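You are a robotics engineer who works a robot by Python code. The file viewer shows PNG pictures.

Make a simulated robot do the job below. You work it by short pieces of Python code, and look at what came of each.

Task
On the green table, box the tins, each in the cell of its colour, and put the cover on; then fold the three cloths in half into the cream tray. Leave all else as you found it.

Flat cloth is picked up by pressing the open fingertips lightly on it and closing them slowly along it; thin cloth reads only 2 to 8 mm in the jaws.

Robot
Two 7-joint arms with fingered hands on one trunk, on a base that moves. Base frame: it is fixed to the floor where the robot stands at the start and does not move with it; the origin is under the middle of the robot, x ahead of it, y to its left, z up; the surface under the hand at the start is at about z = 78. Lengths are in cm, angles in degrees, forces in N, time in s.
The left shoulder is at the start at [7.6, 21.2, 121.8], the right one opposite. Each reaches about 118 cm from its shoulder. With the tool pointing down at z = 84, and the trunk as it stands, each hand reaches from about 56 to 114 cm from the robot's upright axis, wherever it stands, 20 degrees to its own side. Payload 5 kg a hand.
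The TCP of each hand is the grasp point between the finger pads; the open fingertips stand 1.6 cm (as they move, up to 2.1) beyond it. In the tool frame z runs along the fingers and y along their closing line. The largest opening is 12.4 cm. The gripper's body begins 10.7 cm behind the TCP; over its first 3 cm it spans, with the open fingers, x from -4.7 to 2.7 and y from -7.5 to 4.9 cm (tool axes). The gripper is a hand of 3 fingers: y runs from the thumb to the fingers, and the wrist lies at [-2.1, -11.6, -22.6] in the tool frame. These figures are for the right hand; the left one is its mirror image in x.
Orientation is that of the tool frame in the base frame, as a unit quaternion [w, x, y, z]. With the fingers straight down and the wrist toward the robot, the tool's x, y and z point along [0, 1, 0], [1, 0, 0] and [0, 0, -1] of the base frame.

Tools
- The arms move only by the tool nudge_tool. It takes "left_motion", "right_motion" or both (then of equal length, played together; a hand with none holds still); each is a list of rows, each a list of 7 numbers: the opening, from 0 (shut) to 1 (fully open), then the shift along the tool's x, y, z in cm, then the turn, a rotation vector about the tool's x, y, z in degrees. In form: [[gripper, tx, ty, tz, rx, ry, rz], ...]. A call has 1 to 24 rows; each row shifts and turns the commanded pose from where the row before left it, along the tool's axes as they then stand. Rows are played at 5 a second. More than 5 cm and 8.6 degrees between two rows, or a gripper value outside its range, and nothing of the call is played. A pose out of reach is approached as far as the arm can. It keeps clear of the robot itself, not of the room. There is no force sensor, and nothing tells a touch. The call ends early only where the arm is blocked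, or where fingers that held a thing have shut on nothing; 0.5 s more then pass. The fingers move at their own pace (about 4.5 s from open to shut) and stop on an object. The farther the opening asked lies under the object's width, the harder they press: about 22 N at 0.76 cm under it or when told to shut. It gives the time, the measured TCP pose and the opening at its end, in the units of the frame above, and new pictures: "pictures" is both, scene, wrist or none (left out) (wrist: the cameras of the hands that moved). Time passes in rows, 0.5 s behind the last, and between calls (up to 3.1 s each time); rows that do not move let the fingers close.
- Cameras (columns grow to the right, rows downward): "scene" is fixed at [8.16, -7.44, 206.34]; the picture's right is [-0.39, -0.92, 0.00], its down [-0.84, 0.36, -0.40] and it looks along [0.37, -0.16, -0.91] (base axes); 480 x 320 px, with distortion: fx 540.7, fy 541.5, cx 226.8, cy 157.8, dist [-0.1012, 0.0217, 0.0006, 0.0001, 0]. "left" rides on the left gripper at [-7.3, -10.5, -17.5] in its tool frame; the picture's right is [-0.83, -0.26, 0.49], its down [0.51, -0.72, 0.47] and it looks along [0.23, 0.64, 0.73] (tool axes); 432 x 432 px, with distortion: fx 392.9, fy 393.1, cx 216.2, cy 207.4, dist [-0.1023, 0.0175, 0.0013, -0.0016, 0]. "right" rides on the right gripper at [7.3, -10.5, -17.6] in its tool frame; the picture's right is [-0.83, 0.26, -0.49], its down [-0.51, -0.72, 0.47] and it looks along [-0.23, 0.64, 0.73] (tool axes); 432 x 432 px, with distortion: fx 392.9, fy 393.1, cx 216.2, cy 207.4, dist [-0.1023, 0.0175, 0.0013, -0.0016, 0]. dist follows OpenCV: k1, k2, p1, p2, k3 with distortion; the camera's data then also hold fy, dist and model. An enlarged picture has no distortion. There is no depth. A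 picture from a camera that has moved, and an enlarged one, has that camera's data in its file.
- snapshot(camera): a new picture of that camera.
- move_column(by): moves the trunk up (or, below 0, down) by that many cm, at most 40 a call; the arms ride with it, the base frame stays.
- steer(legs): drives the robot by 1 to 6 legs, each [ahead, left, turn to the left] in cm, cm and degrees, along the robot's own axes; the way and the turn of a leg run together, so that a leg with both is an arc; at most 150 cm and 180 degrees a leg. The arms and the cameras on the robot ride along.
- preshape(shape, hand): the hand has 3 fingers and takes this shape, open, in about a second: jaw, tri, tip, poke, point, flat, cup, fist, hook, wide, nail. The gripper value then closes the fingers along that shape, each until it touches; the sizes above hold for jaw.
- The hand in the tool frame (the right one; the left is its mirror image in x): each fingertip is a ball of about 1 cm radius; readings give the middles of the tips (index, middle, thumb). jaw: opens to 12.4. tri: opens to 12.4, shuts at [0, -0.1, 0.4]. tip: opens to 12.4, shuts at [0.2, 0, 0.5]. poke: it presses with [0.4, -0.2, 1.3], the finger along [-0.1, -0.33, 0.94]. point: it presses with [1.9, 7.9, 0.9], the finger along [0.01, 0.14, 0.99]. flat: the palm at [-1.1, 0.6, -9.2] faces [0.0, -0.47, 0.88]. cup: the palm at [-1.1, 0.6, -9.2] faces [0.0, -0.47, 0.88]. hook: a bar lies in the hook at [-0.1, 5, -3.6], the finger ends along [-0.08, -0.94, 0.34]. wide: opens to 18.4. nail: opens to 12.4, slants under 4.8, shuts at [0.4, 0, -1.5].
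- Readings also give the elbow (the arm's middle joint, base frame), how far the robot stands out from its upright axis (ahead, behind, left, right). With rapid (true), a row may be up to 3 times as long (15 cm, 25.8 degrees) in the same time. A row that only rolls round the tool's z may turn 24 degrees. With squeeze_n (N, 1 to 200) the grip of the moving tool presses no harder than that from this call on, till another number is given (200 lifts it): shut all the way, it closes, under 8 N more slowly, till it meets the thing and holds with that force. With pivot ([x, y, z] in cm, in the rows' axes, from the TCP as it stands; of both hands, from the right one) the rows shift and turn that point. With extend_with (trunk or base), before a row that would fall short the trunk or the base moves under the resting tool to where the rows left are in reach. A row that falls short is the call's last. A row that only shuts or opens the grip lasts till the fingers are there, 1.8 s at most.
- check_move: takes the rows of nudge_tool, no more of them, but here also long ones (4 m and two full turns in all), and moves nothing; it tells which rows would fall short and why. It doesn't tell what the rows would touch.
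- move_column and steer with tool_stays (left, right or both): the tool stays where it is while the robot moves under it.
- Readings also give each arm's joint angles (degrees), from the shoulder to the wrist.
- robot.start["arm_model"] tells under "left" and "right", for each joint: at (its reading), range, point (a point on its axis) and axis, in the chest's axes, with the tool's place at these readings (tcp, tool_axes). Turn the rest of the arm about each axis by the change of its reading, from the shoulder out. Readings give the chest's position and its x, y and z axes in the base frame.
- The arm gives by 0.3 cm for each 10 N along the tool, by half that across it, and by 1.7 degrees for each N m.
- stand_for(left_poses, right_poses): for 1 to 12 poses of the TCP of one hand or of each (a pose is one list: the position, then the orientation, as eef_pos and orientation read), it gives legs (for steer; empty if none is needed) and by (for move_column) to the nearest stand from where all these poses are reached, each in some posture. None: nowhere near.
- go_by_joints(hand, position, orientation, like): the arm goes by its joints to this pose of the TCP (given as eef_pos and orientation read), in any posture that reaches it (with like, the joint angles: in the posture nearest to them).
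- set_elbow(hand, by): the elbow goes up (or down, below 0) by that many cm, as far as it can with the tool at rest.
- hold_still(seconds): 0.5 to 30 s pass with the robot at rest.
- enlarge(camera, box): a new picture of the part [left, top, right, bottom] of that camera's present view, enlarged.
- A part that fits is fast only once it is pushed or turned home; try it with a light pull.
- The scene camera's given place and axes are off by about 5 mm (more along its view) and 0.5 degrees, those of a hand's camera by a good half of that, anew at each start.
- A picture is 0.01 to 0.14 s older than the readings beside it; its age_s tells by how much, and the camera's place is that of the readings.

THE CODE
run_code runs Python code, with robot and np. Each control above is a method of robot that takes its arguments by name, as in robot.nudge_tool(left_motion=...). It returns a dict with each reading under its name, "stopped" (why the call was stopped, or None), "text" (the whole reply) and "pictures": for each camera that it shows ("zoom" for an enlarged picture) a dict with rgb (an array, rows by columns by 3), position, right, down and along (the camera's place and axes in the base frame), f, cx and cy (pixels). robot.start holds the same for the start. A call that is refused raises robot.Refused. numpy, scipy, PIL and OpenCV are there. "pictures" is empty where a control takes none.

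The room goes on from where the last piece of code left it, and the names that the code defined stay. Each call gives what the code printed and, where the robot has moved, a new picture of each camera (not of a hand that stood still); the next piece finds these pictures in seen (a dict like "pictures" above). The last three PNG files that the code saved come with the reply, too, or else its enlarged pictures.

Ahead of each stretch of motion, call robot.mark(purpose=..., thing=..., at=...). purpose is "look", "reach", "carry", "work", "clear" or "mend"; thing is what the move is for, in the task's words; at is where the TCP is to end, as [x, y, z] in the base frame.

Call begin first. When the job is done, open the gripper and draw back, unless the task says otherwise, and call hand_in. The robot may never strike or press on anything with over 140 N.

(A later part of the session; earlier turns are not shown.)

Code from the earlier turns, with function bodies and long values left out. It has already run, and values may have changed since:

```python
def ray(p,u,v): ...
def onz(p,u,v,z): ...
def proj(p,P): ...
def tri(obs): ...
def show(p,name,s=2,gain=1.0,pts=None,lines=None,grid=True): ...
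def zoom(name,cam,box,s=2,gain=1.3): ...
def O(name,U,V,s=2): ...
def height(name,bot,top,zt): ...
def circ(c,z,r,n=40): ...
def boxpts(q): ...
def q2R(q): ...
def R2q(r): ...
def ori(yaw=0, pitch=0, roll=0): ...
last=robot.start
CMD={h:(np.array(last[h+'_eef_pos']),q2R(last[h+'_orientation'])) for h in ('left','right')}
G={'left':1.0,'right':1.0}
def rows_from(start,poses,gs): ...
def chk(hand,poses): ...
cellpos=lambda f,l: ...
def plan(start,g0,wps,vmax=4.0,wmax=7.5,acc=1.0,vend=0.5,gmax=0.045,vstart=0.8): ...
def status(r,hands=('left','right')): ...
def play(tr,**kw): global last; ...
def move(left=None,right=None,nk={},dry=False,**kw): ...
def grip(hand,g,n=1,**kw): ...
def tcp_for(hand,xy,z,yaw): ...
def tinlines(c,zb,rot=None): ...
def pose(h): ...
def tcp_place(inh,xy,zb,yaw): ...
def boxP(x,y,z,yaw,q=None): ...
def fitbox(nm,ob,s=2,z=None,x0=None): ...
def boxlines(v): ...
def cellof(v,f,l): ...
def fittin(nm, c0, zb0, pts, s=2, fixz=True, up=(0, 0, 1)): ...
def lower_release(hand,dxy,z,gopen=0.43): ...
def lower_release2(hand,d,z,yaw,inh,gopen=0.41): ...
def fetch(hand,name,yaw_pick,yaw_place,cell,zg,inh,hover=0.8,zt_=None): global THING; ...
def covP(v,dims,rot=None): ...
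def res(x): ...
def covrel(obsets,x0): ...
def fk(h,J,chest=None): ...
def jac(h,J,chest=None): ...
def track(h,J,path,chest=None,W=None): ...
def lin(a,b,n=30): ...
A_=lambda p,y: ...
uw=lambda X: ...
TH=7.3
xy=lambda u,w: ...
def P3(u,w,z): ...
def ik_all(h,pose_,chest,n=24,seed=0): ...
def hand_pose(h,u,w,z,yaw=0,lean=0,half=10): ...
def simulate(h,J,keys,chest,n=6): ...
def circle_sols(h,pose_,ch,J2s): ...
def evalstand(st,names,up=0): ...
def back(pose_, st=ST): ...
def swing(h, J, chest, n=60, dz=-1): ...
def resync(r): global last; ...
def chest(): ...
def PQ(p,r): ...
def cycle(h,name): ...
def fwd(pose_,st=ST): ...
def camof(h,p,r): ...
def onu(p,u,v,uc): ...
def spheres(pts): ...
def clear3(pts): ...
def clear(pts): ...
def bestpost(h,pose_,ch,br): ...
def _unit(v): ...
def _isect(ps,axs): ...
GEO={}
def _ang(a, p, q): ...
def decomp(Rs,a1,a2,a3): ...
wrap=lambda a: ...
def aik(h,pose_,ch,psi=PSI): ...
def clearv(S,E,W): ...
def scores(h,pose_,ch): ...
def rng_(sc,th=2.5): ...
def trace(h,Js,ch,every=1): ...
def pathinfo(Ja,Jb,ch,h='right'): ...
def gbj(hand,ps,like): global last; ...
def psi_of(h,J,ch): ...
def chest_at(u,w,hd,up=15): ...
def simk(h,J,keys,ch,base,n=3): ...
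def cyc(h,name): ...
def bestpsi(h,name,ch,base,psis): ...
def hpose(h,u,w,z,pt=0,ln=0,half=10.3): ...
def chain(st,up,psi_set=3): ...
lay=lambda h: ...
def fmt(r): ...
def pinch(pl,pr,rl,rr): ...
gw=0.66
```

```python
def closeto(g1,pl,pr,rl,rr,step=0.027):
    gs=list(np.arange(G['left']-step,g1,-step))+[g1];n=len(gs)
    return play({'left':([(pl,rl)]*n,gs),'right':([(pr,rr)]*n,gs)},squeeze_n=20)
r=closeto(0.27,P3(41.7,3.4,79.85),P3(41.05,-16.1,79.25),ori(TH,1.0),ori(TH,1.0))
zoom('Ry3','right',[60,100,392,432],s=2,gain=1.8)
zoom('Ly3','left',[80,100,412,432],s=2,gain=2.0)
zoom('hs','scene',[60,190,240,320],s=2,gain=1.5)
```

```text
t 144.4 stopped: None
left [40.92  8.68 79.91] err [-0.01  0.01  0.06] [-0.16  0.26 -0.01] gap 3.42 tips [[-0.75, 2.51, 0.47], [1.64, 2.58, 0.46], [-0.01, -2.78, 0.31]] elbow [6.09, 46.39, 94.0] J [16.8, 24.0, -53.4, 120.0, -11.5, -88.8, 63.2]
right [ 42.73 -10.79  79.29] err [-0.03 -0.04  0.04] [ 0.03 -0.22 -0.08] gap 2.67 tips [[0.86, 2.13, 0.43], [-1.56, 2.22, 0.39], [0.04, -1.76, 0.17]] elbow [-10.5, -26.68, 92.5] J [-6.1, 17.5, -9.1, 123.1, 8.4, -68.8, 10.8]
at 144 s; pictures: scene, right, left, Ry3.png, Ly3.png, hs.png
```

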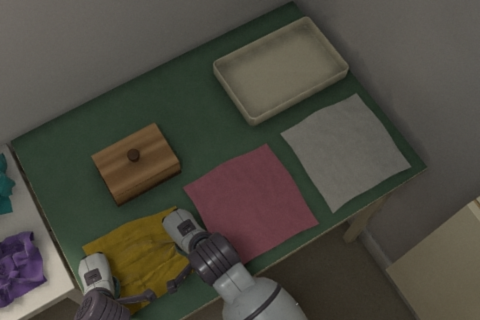

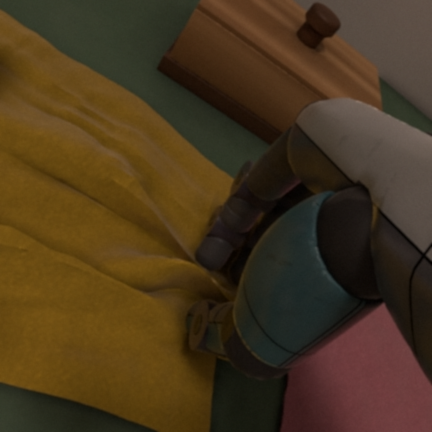

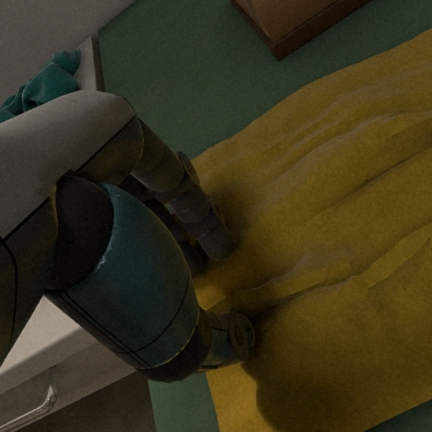

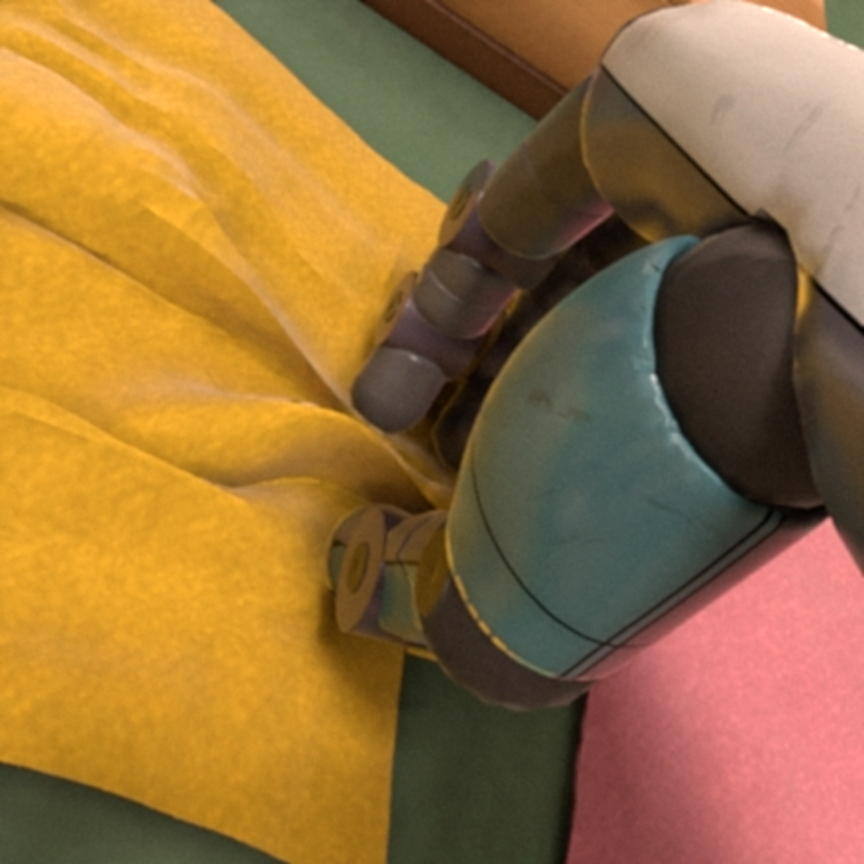

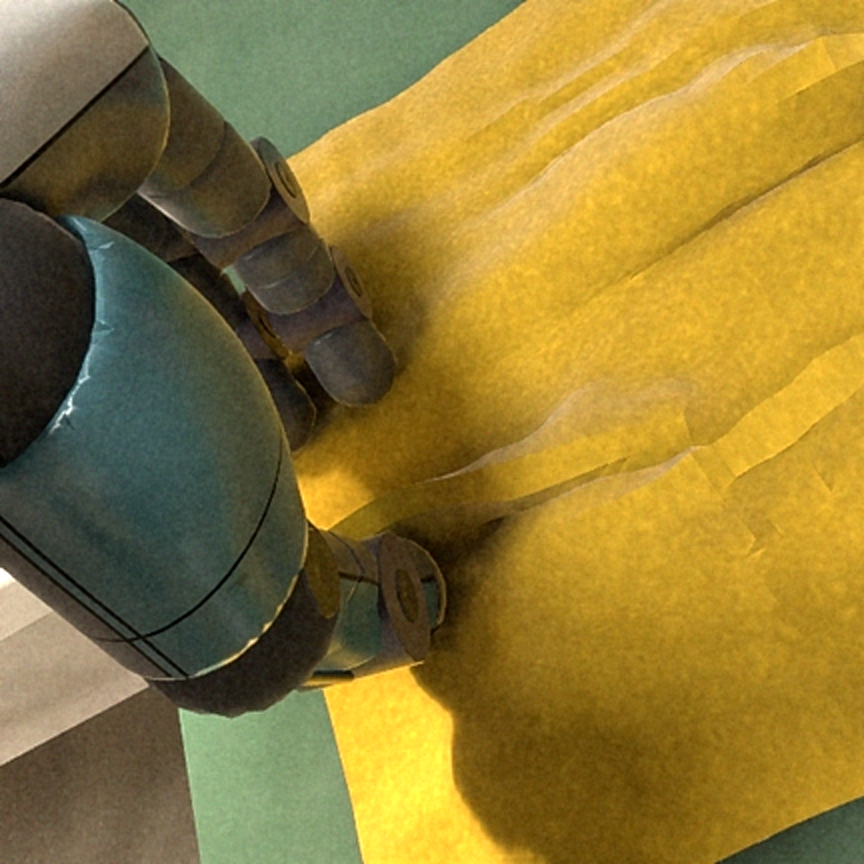

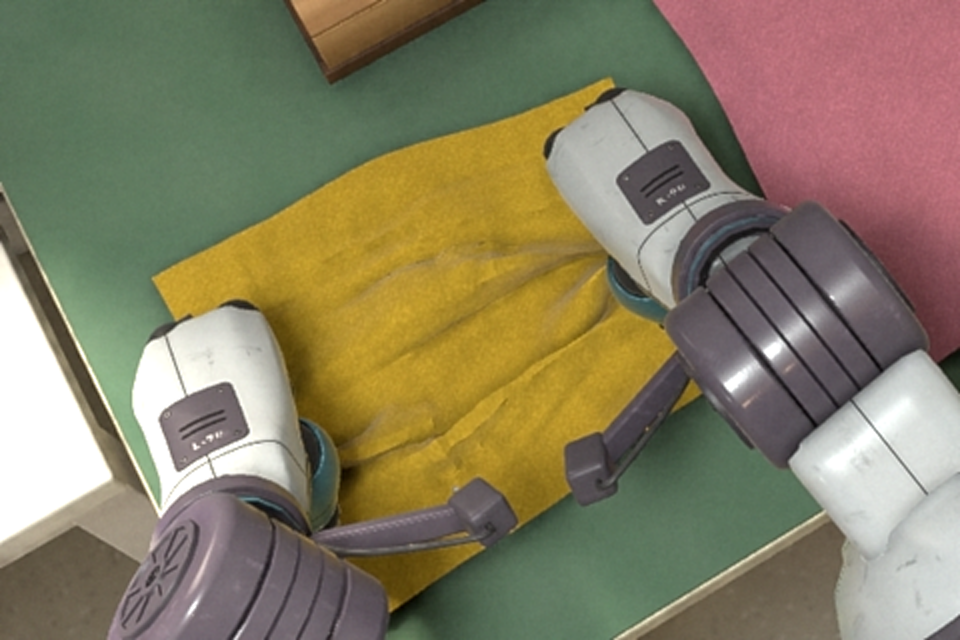

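```python
print('far',[uw(onz(*O('hs',*u),78.1)).round(2) for u in [(152,279),(365,162),(610,78)]])
print('near',[uw(onz(*O('hs',*u),78.1)).round(2) for u in [(390,612),(470,556),(560,500),(690,403)]])
print('R near',[uw(onz(*O('Ry3',*u),77.8)).round(2) for u in [(0,762),(150,808),(280,862),(388,863),(402,655),(447,205)]])
print('L near',[uw(onz(*O('Ly3',*u),78.45)).round(2) for u in [(863,795),(720,862),(362,863),(288,157)]])
```

```text
far [array([53.46,  5.57]), array([53.59, -6.31]), array([ 51.3 , -19.24])]
near [array([32.92,  2.36]), array([33.33, -2.11]), array([33.51, -7.07]), array([ 34.47, -14.76])]
R near [array([ 33.3 , -11.13]), array([ 33.54, -13.81]), array([ 33.56, -16.42]), array([ 34.25, -18.54]), array([ 37.98, -17.73]), array([ 50.66, -15.48])]
L near [array([33.  , -2.94]), array([32.88, -0.43]), array([34.94,  5.89]), array([53.6,  2.8])]
at 144 s; pictures: none, as the robot has not moved
```

```python
gs=[0.24,0.21,0.18,0.15,0.12,0.0,0.0]
fr=np.array([.12,.24,.36,.48,.6,.85,1])
r=play({'left':([(P3(41.7+1.7*f,3.4,79.85),ori(TH,0.7)) for f in fr],gs),'right':([(P3(41.05+1.2*f,-16.1,79.22),ori(TH,0.7)) for f in fr],gs)},squeeze_n=20)
zoom('Ry3','right',[60,100,392,432],s=2,gain=1.8)
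zoom('Ly3','left',[80,100,412,432],s=2,gain=2.0)
zoom('hs','scene',[60,190,240,320],s=2,gain=1.5)
```

```text
t 146.4 stopped: None
left [42.49  8.86 80.02] err [-0.13 -0.03  0.17] [-0.12 -0.04 -0.01] gap 1.01 tips [[-0.78, 1.16, 0.44], [1.61, 1.05, 0.23], [-0.23, -0.81, 0.11]] elbow [6.92, 46.09, 94.12] J [17.8, 23.6, -52.5, 118.6, -10.3, -88.1, 62.4]
right [ 43.89 -10.67  79.35] err [-0.06 -0.07  0.13] [ 0.2  -0.02 -0.08] gap 1.07 tips [[0.81, 1.13, 0.41], [-1.51, 1.09, 0.32], [0.1, -0.78, 0.06]] elbow [-9.1, -26.51, 92.19] J [-4.3, 17.3, -9.3, 121.7, 9.0, -69.6, 10.7]
at 146 s; pictures: scene, right, left, Ry3.png, Ly3.png, hs.png
```

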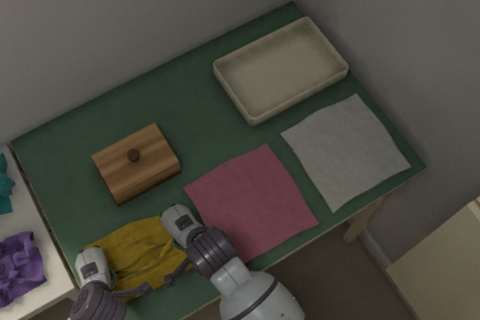

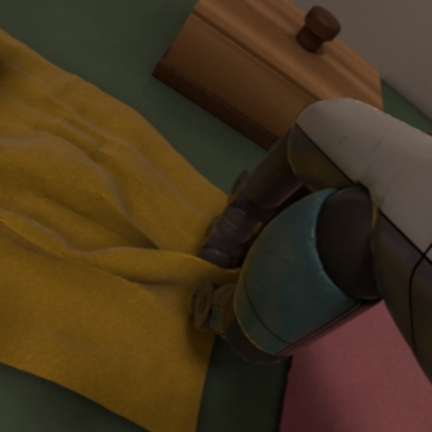

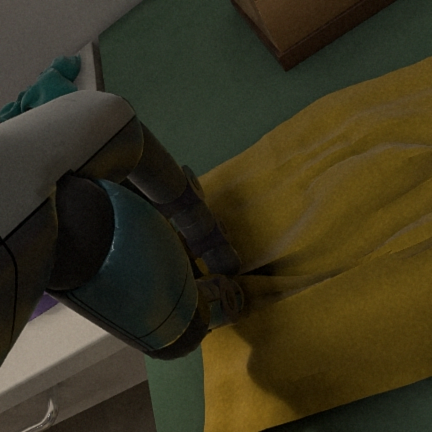

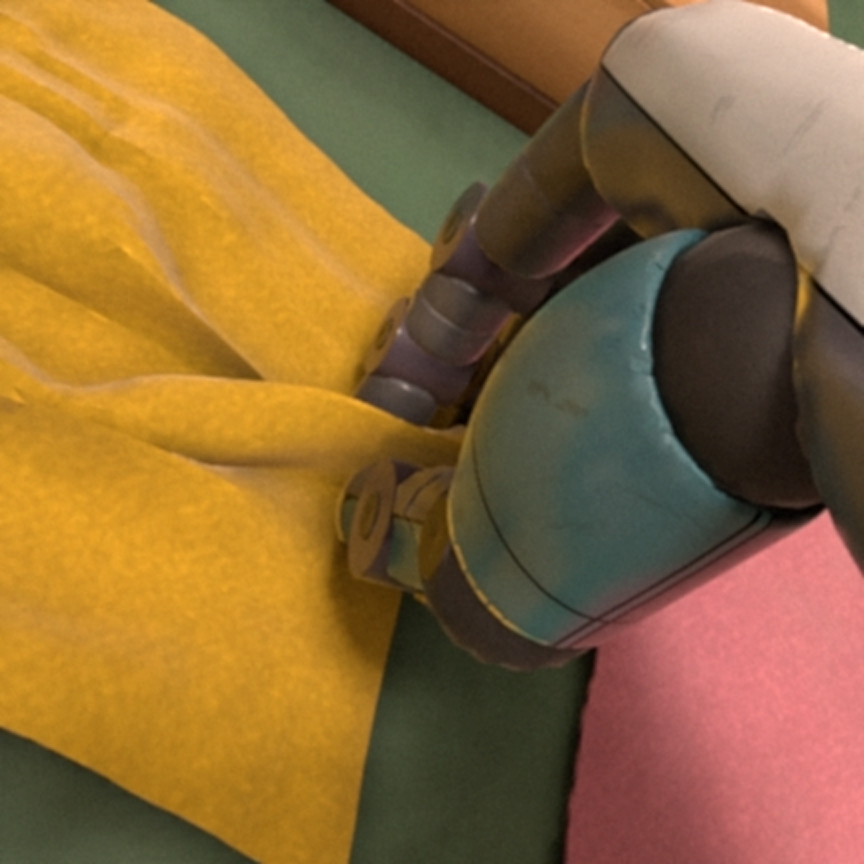

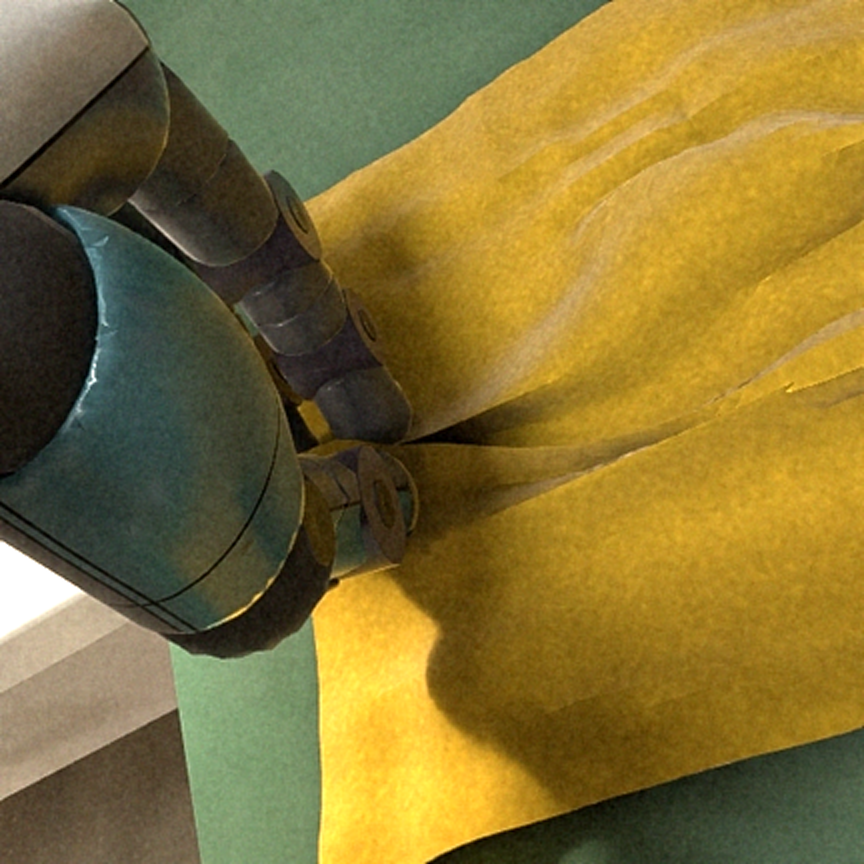

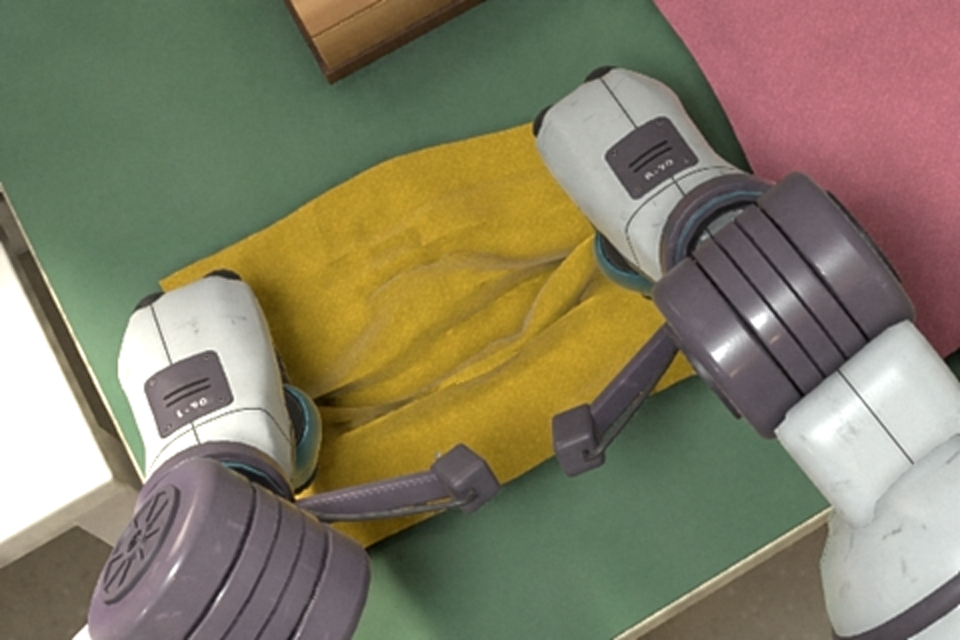

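```python
robot.mark(purpose='work',thing='yellow cloth',at=list(P3(44,-16.3,93)))
try:
    r=move(left=[dict(p=P3(43.4,3.6,86),rad=2),dict(p=P3(44.6,3.8,93),r=ori(TH))],right=[dict(p=P3(42.6,-16.2,85.4),rad=2),dict(p=P3(44.1,-16.4,92.4),r=ori(TH))],vmax=1.6,vstart=0.4,acc=0.4)
except RuntimeError as e: print(e)
zoom('Ry3','right',[0,0,432,432],s=2,gain=1.8)
zoom('Ly3','left',[0,0,432,432],s=2,gain=2.0)
zoom('hs','scene',[40,170,230,320],s=2,gain=1.5)
```

```text
rows 11
t 149.0 stopped: None
left [43.76  9.38 92.96] err [ 0.   -0.06 -0.04] [ 0.25 -0.07 -0.08] gap 0.43 tips [[-0.78, 1.16, 0.44], [1.48, 0.67, 0.28], [-0.21, -0.69, 0.19]] elbow [12.8, 44.5, 95.41] J [25.1, 21.3, -48.1, 128.6, -3.3, -104.1, 56.5]
right [ 45.74 -10.7   92.44] err [-0.09 -0.04  0.04] [ 0.1  -0.24 -0.17] gap 0.96 tips [[0.83, 1.35, 0.38], [-1.51, 1.09, 0.32], [0.21, -0.76, 0.04]] elbow [-1.3, -27.4, 92.2] J [5.4, 18.3, -8.0, 131.4, 13.2, -88.8, 12.3]
at 150 s; pictures: scene, right, left, Ry3.png, Ly3.png, hs.png
```

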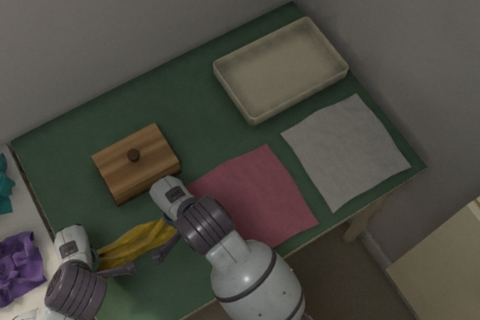

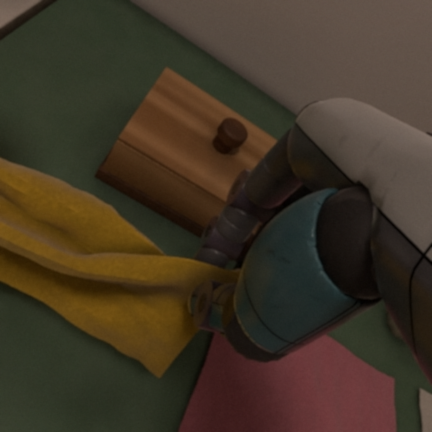

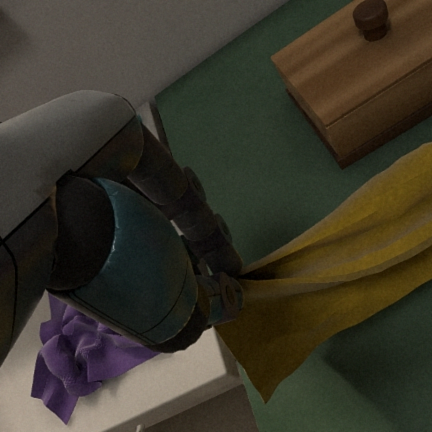

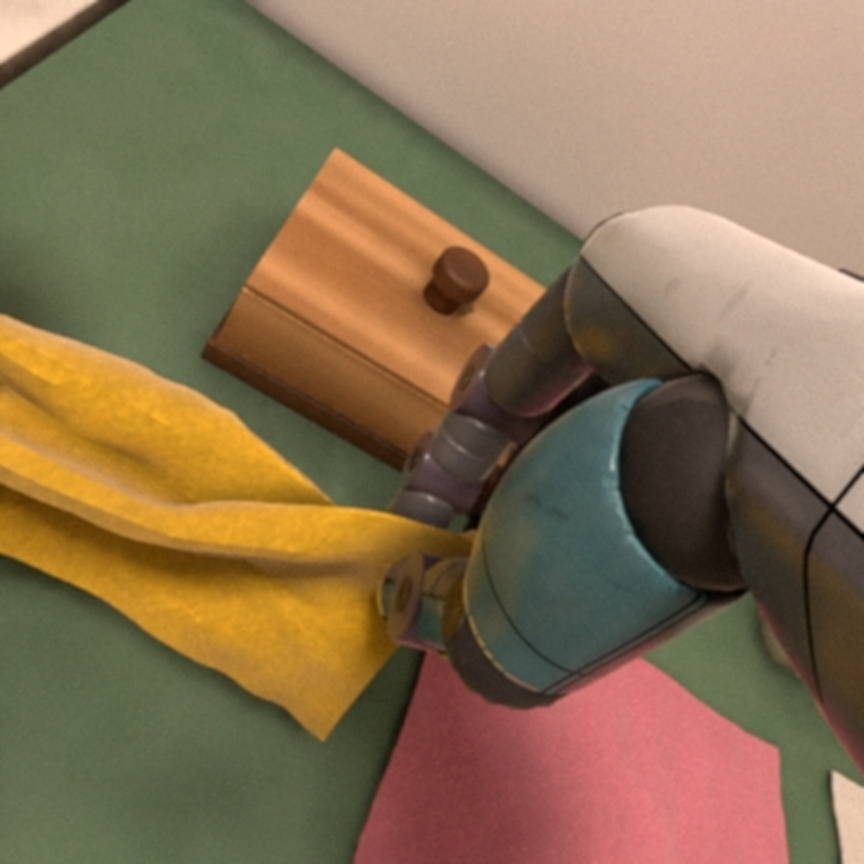

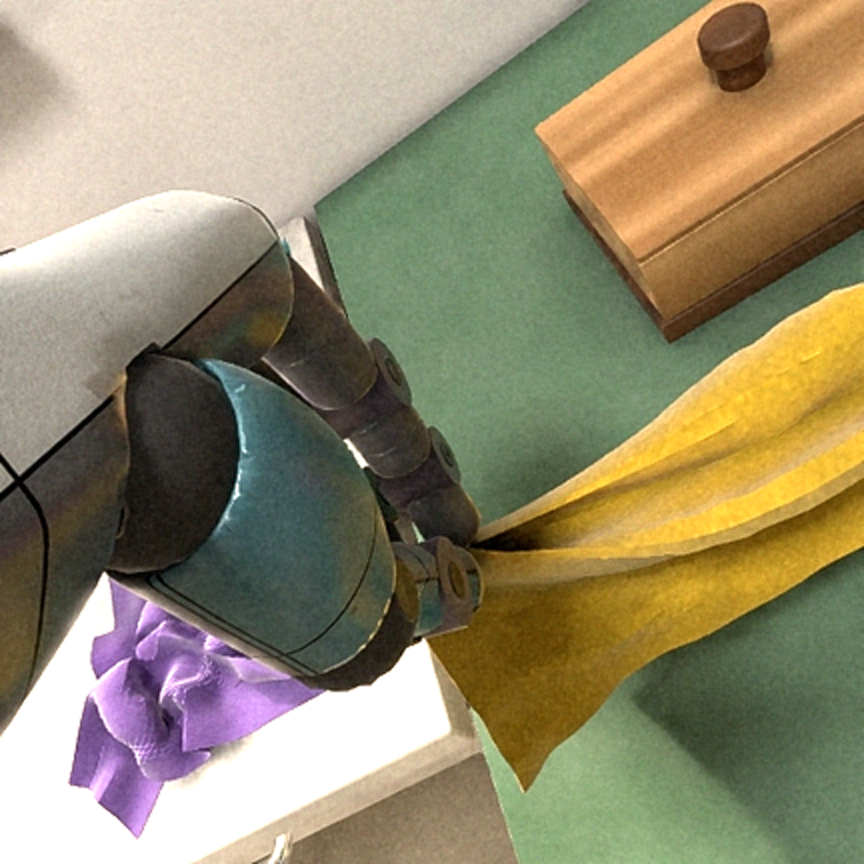

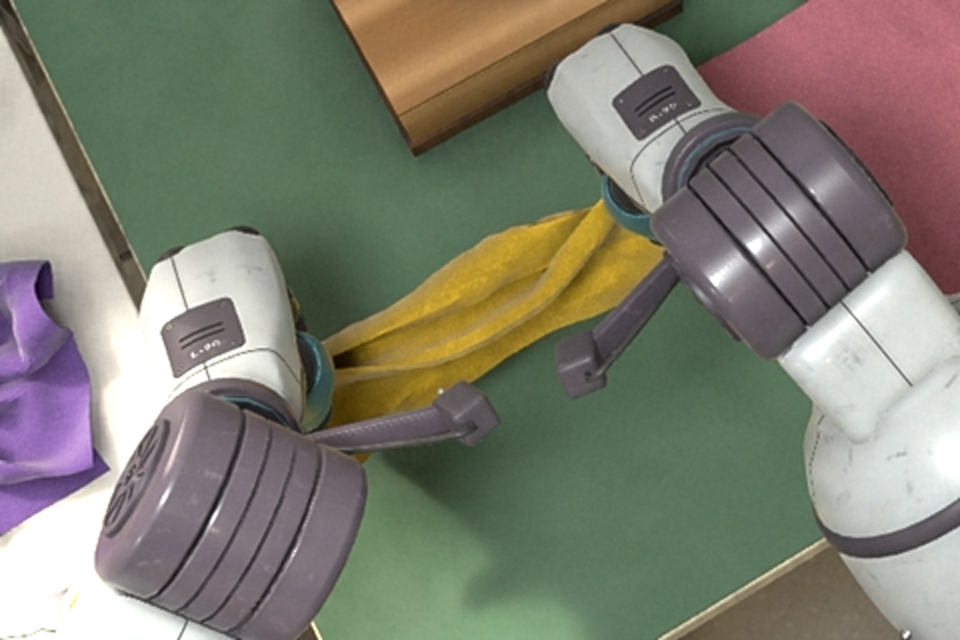

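```python
zoom('hs2','scene',[85,205,185,285],s=2,gain=1.7)
zoom('Ly4','left',[200,140,432,410],s=2,gain=2.2)
zoom('Ry4','right',[0,140,240,390],s=2,gain=1.8)
def corner_len(nm,px,h,Ls):
    o,d=ray(*O(nm,*px));p,r_=pose(h);out=[]
    for z in Ls:
        X=o+d*((p[2]-z)-o[2])/d[2];out.append((z,(uw(X)-uw(p)).round(1).tolist()))
    return out
print(corner_len('Ly3',(525,791),'left',[6,7,8,9,10]));print(corner_len('Ry3',(324,740),'right',[6,7,8,9,10]))
```

```text
[(6, [-5.0, 1.5]), (7, [-4.8, 1.9]), (8, [-4.6, 2.3]), (9, [-4.3, 2.6]), (10, [-4.1, 3.0])]
[(6, [-3.9, -0.5]), (7, [-3.6, -0.8]), (8, [-3.3, -1.2]), (9, [-3.0, -1.5]), (10, [-2.7, -1.8])]
at 150 s; pictures: hs2.png, Ly4.png, Ry4.png
```

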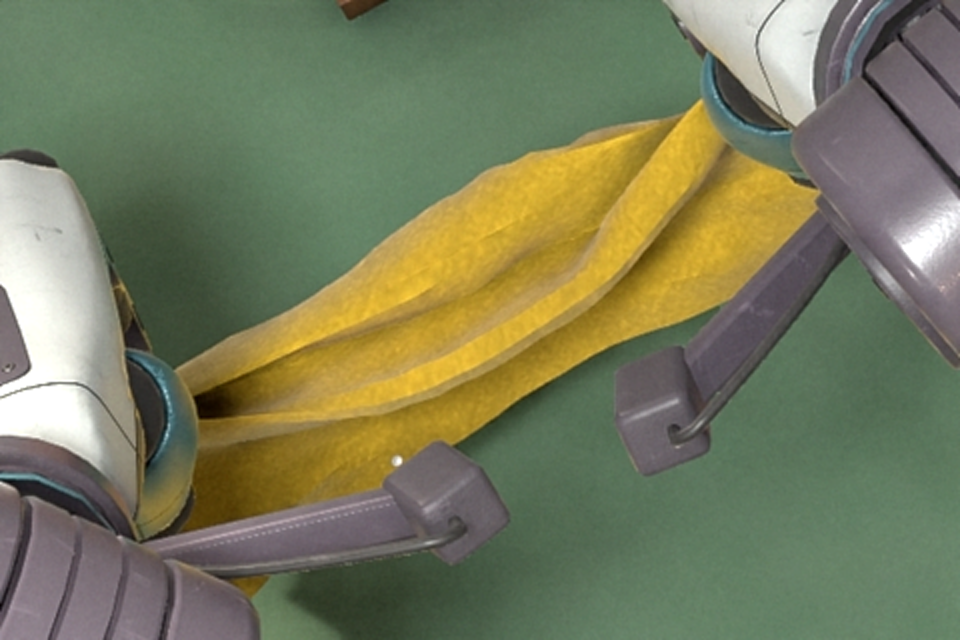

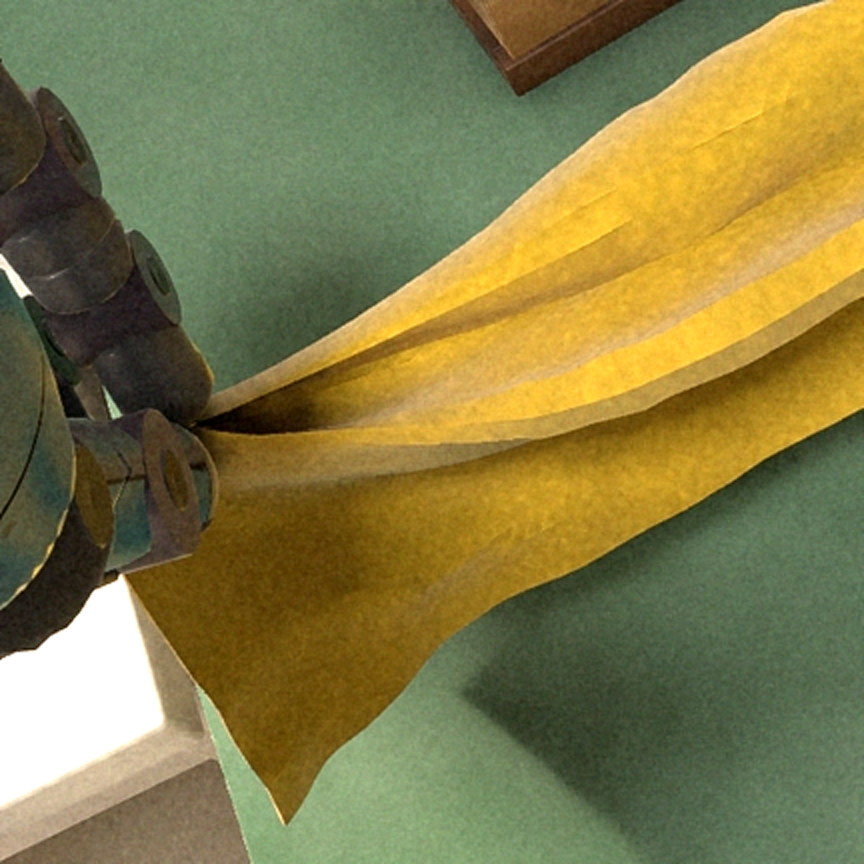

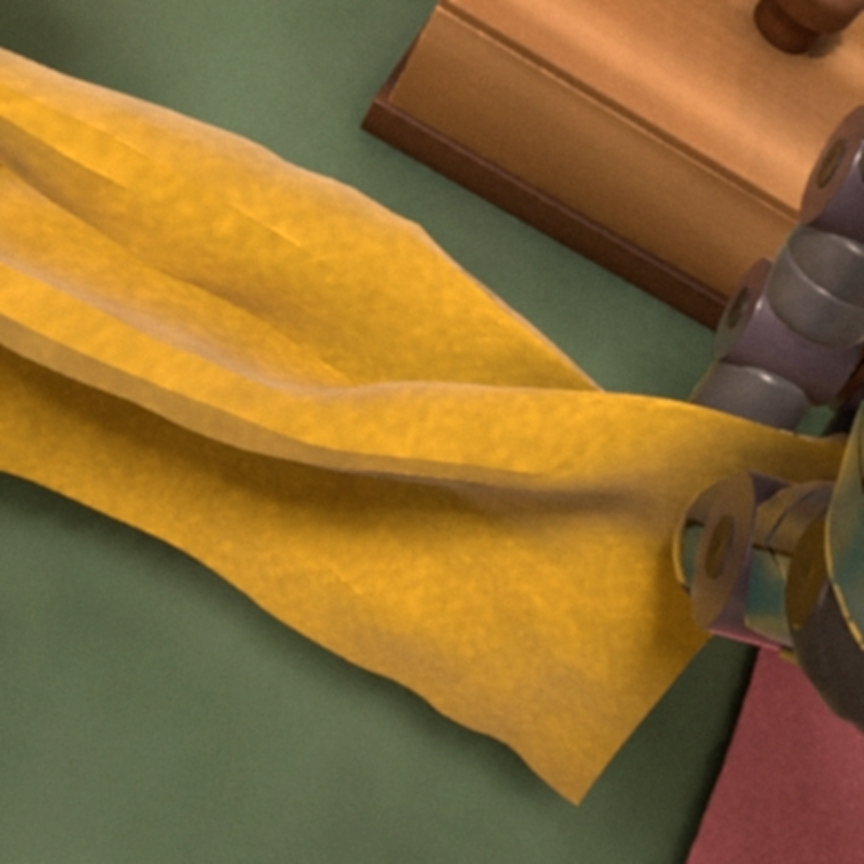

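```python
robot.mark(purpose='mend',thing='yellow cloth',at=list(P3(41.5,-16.2,79.3)))
r=move(left=[dict(p=P3(42.6,3.7,87),rad=2),dict(p=P3(42.0,3.6,81.2),r=ori(TH,0.7))],right=[dict(p=P3(42.0,-16.3,86.4),rad=2),dict(p=P3(41.4,-16.2,80.6),r=ori(TH,0.7))],vmax=1.6,vstart=0.5,acc=0.4)
zoom('Ry3','right',[0,0,432,432],s=2,gain=1.8)
zoom('Ly3','left',[0,0,432,432],s=2,gain=2.0)
zoom('hs','scene',[60,190,240,320],s=2,gain=1.5)
```

```text
rows 10
t 152.8 stopped: None
left [41.14  8.97 81.21] err [-0.06  0.06  0.01] [ 0.1   0.22 -0.08] gap 0.43 tips [[-0.78, 1.16, 0.44], [1.48, 0.67, 0.28], [-0.21, -0.69, 0.19]] elbow [6.72, 46.5, 94.22] J [17.6, 24.2, -53.0, 121.2, -10.3, -90.4, 62.5]
right [ 43.1  -10.89  80.6 ] err [-0.02 -0.08  0.  ] [-0.21  0.04 -0.08] gap 0.96 tips [[0.83, 1.35, 0.38], [-1.51, 1.09, 0.32], [0.21, -0.76, 0.04]] elbow [-9.5, -27.01, 92.4] J [-4.8, 18.0, -9.2, 124.0, 8.9, -71.5, 11.2]
at 153 s; pictures: scene, right, left, Ry3.png, Ly3.png, hs.png
```

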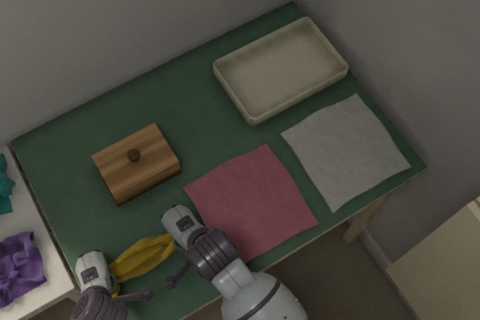

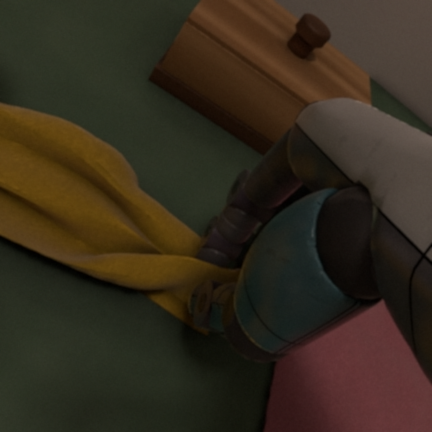

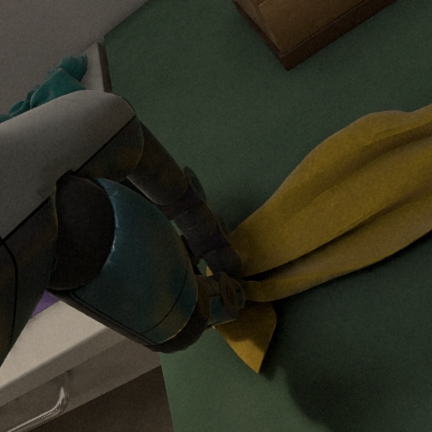

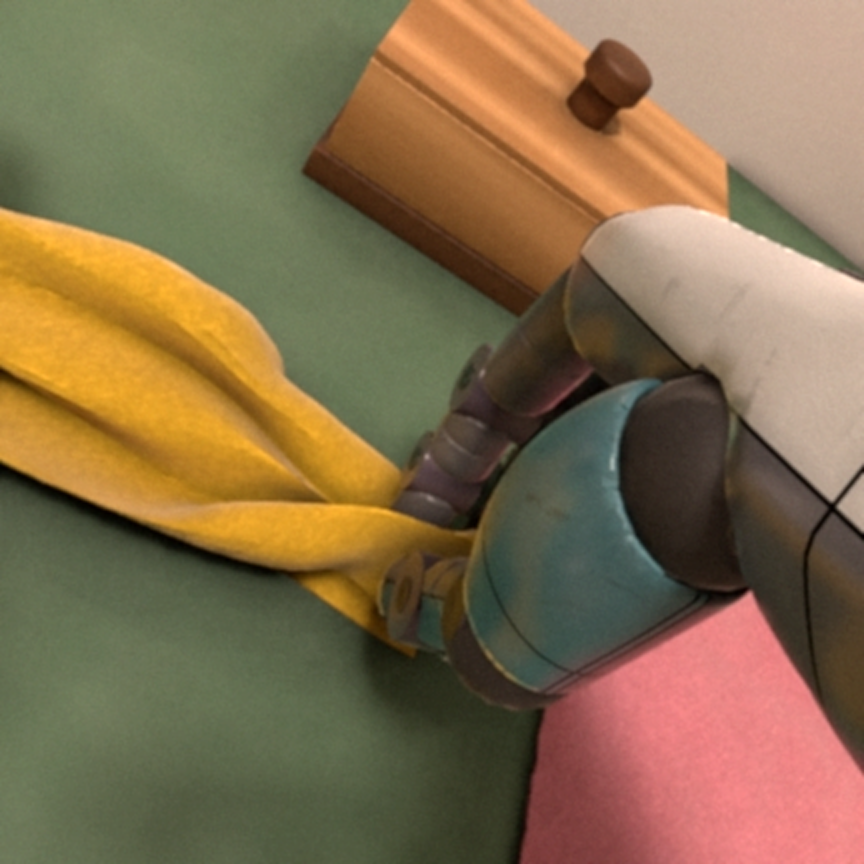

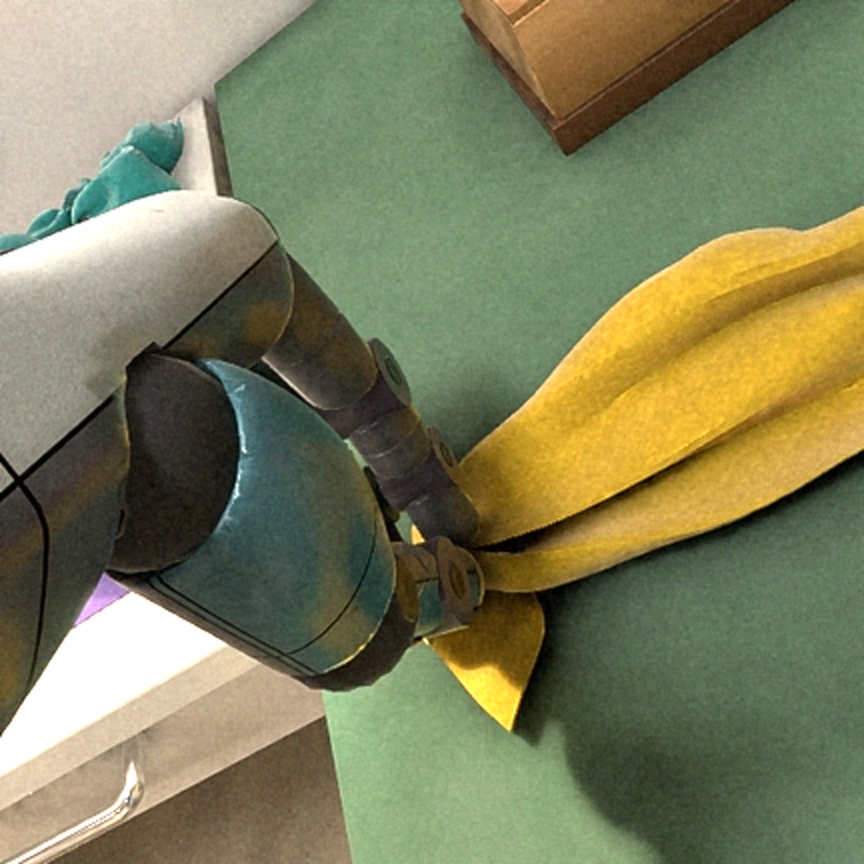

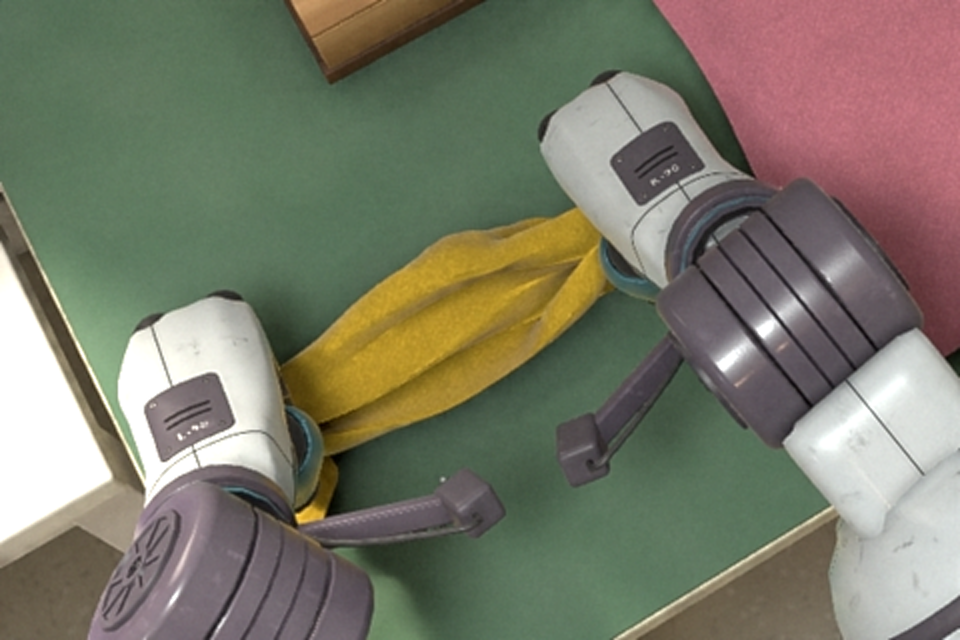

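```python
def two(wps,**kw):
    """wps: list of (u,w,z,dict) for the pair's middle; per-hand offsets in OFF"""
    W={}
    for h,s in (('left',1),('right',-1)):
        W[h]=[]
        for u,w,z,d in wps:
            e={k:v for k,v in d.items() if k in('g','rad','v')}
            yaw=d.get('yaw',0);half=d.get('half',HALF);a=np.radians(yaw)
            e['p']=P3(u-s*half*np.sin(a)+OFF[h][0],w+s*half*np.cos(a)+OFF[h][1],z+OFF[h][2]);e['r']=ori(TH+yaw,d.get('pt',0),d.get('ln',0));W[h].append(e)
    return move(left=W['left'],right=W['right'],**kw)
def precheck(tr):
    for h in tr:
        o=track(h,last[h+'_joint angles'],tr[h][0],chest());g=GEO[h];Js=np.array([x[0] for x in o]);c=np.array([clear3(x[1]) for x in o])
        print(h,'err %.2f'%max(x[2] for x in o),'clear',c.min(0).round(1),'lim',np.minimum(Js-g['lo'],g['hi']-Js).min(0).round(),'end psi %.0f'%psi_of(h,Js[-1],chest()),'elbow',uw(o[-1][1][3]).round(),o[-1][1][3][2].round())
OFF={'left':np.array([0.3,0,0.3]),'right':np.array([-0.3,0,-0.3])};HALF=10.1
tr=two([(44,-6.3,93,dict(rad=4)),(53,-6.3,93,dict(rad=2.5)),(52,-6.3,88.5,dict(rad=2)),(46,-6.3,84,dict(pt=10,rad=3)),(41.5,-6.3,81.8,dict(pt=20))],dry=True,vmax=1.8,vstart=0.5,acc=0.4)
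precheck(tr)
robot.mark(purpose='mend',thing='yellow cloth',at=list(P3(41.2,-16.4,81.5)))
play(tr)
zoom('Ry3','right',[0,0,432,432],s=2,gain=1.8)
zoom('Ly3','left',[0,0,432,432],s=2,gain=2.0)
zoom('hs','scene',[60,190,240,320],s=2,gain=1.5)
```

```text
rows 23
left err 0.01 clear [83.2 55.8 10. ] lim [ 79.  44.  88.  16. 129.  12. 101.] end psi 29 elbow [ 9. 47.] 94.0
right err 0.01 clear [47.  18.3 15.5] lim [ 50.  39. 136.  14. 151.  26. 160.] end psi 22 elbow [-21. -24.] 94.0
t 157.8 stopped: None
left [40.91  9.07 82.13] err [-0.07 -0.01  0.03] [ 0.15  0.19 -0.28] gap 0.41 tips [[-0.75, 1.19, 0.5], [1.48, 0.67, 0.28], [-0.21, -0.69, 0.19]] elbow [2.62, 48.21, 94.11] J [12.8, 26.6, -59.3, 122.2, -34.8, -81.6, 70.4]
right [ 42.86 -11.04  81.63] err [-0.09 -0.01  0.13] [ 0.11 -0.16  0.05] gap 0.96 tips [[0.83, 1.35, 0.38], [-1.51, 1.09, 0.32], [0.2, -0.7, 0.1]] elbow [-18.01, -26.19, 94.08] J [-15.7, 16.7, -6.3, 125.9, 3.9, -44.2, 10.9]
at 158 s; pictures: scene, right, left, Ry3.png, Ly3.png, hs.png
```

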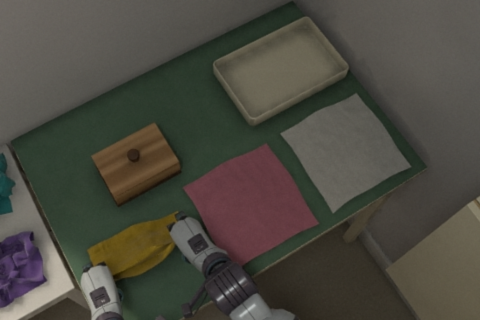

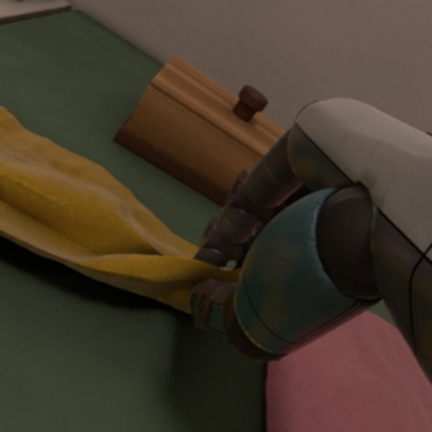

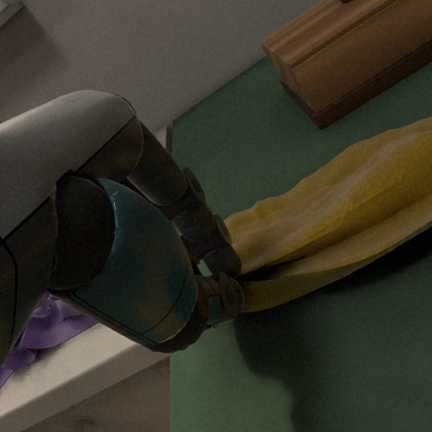

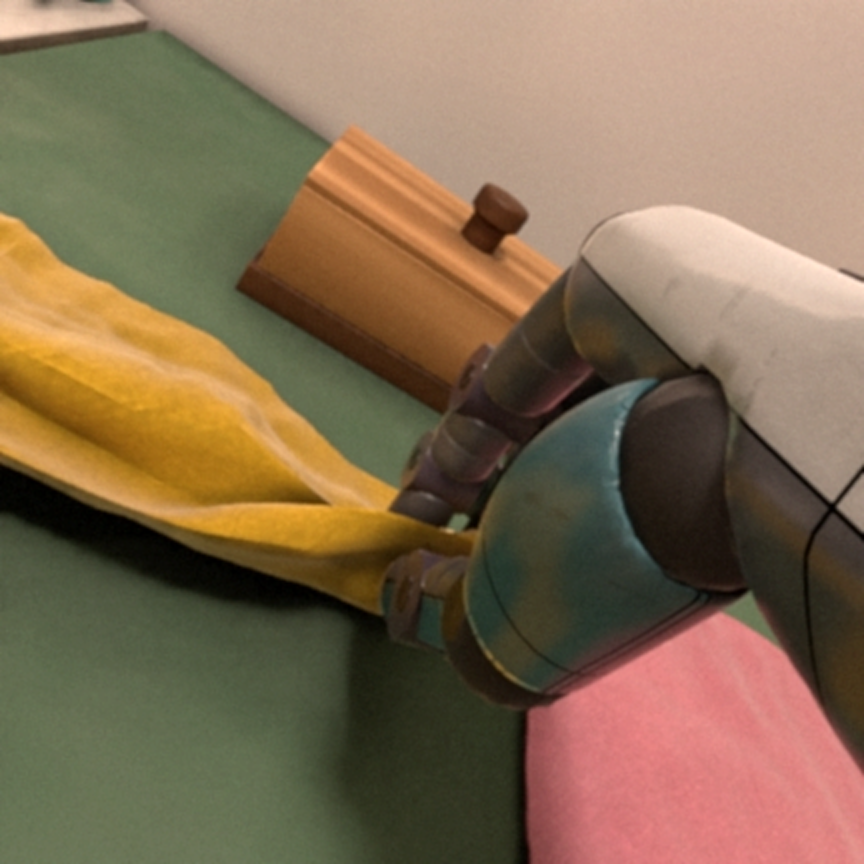

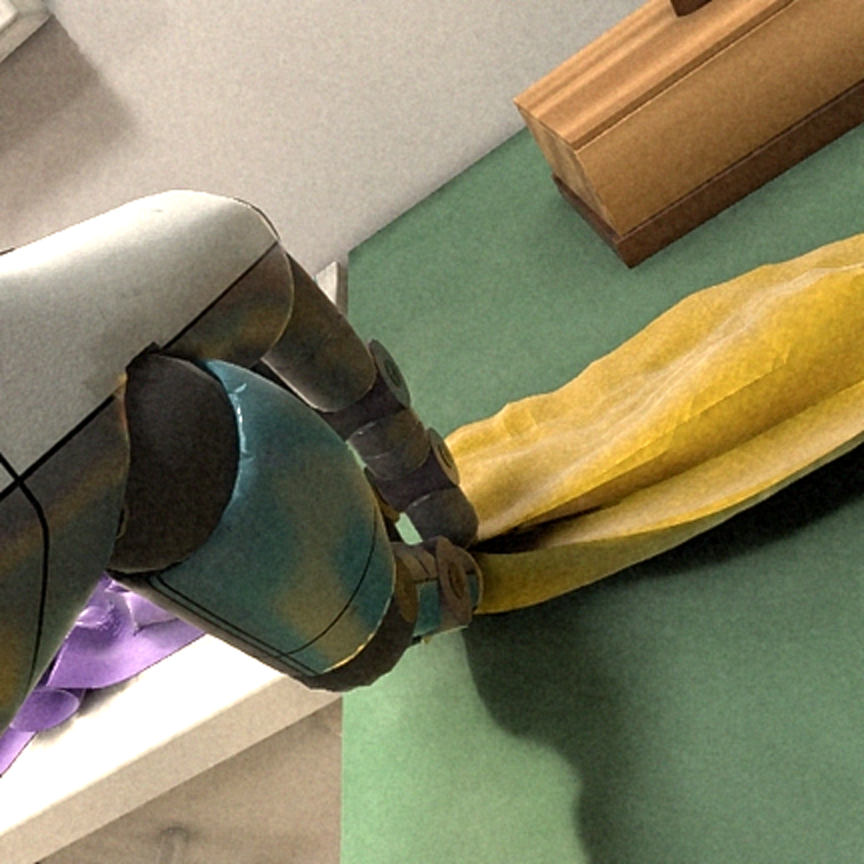

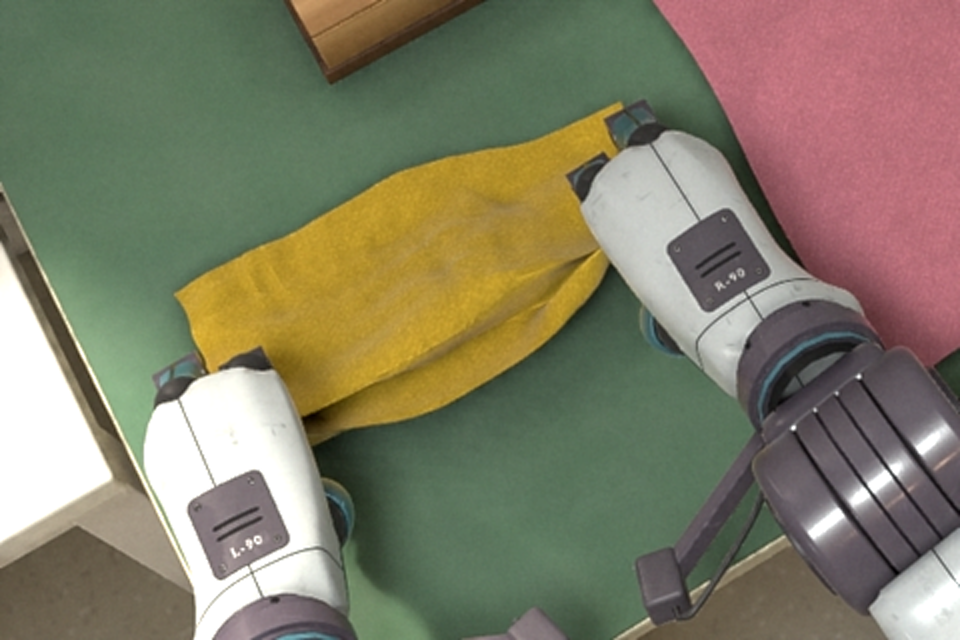

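```python
r=two([(41.3,-6.3,82.0,dict(pt=20,g=0.36,rad=0.1)),(43,-6.3,87.5,dict(pt=5,g=0.42))],vmax=2,gmax=0.06)
zoom('Ry3','right',[0,0,432,432],s=2,gain=1.8)
zoom('Ly3','left',[0,0,432,432],s=2,gain=2.0)
zoom('hs','scene',[60,190,240,320],s=2,gain=1.5)
```

```text
code11:25: RuntimeWarning: divide by zero encountered in divide
  t=np.r_[0,np.cumsum(ds/v)]
Traceback (most recent call last):
  File "code84", line 2, in <module>
    r=two([(41.3,-6.3,82.0,dict(pt=20,g=0.36,rad=0.1)),(43,-6.3,87.5,dict(pt=5,g=0.42))],vmax=2,gmax=0.06)
  File "code83", line 11, in two
    return move(left=W['left'],right=W['right'],**kw)
  File "code11", line 50, in move
    pl={h:plan(CMD[h],G[h],w,**kw) for h,w in (('left',left),('right',right)) if w}
          ~~~~^^^^^^^^^^^^^^^^^^^^
  File "code11", line 30, in plan
    return int(np.ceil(t[-1])),sample
           ~~~^^^^^^^^^^^^^^^^
OverflowError: cannot convert float infinity to integer
at 158 s; pictures: none, as the robot has not moved
```

```python
r=two([(41.3,-6.3,82.0,dict(pt=20,g=0.36,rad=0.1)),(43,-6.3,87.5,dict(pt=5,g=0.42))],vmax=2.0,gmax=0.06)
zoom('Ry3','right',[0,0,432,432],s=2,gain=1.8)
zoom('Ly3','left',[0,0,432,432],s=2,gain=2.0)
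zoom('hs','scene',[60,190,240,320],s=2,gain=1.5)
```

```text
rows 10
t 162.0 stopped: None
left [42.46  9.31 87.78] err [-0.01  0.04 -0.02] [ 0.25 -0.1   0.18] gap 5.13 tips [[-0.84, 3.6, 0.51], [1.6, 3.59, 0.48], [-0.1, -3.59, 0.28]] elbow [7.89, 45.69, 94.18] J [19.0, 23.0, -51.2, 126.7, -12.9, -95.1, 59.1]
right [ 44.34 -10.88  87.26] err [-0.1  -0.04  0.06] [-0.15 -0.04 -0.16] gap 5.1 tips [[0.91, 3.54, 0.49], [-1.63, 3.59, 0.5], [-0.03, -3.7, 0.4]] elbow [-7.89, -27.6, 92.4] J [-2.9, 18.6, -8.0, 129.9, 9.8, -74.9, 11.8]
at 162 s; pictures: scene, right, left, Ry3.png, Ly3.png, hs.png
```

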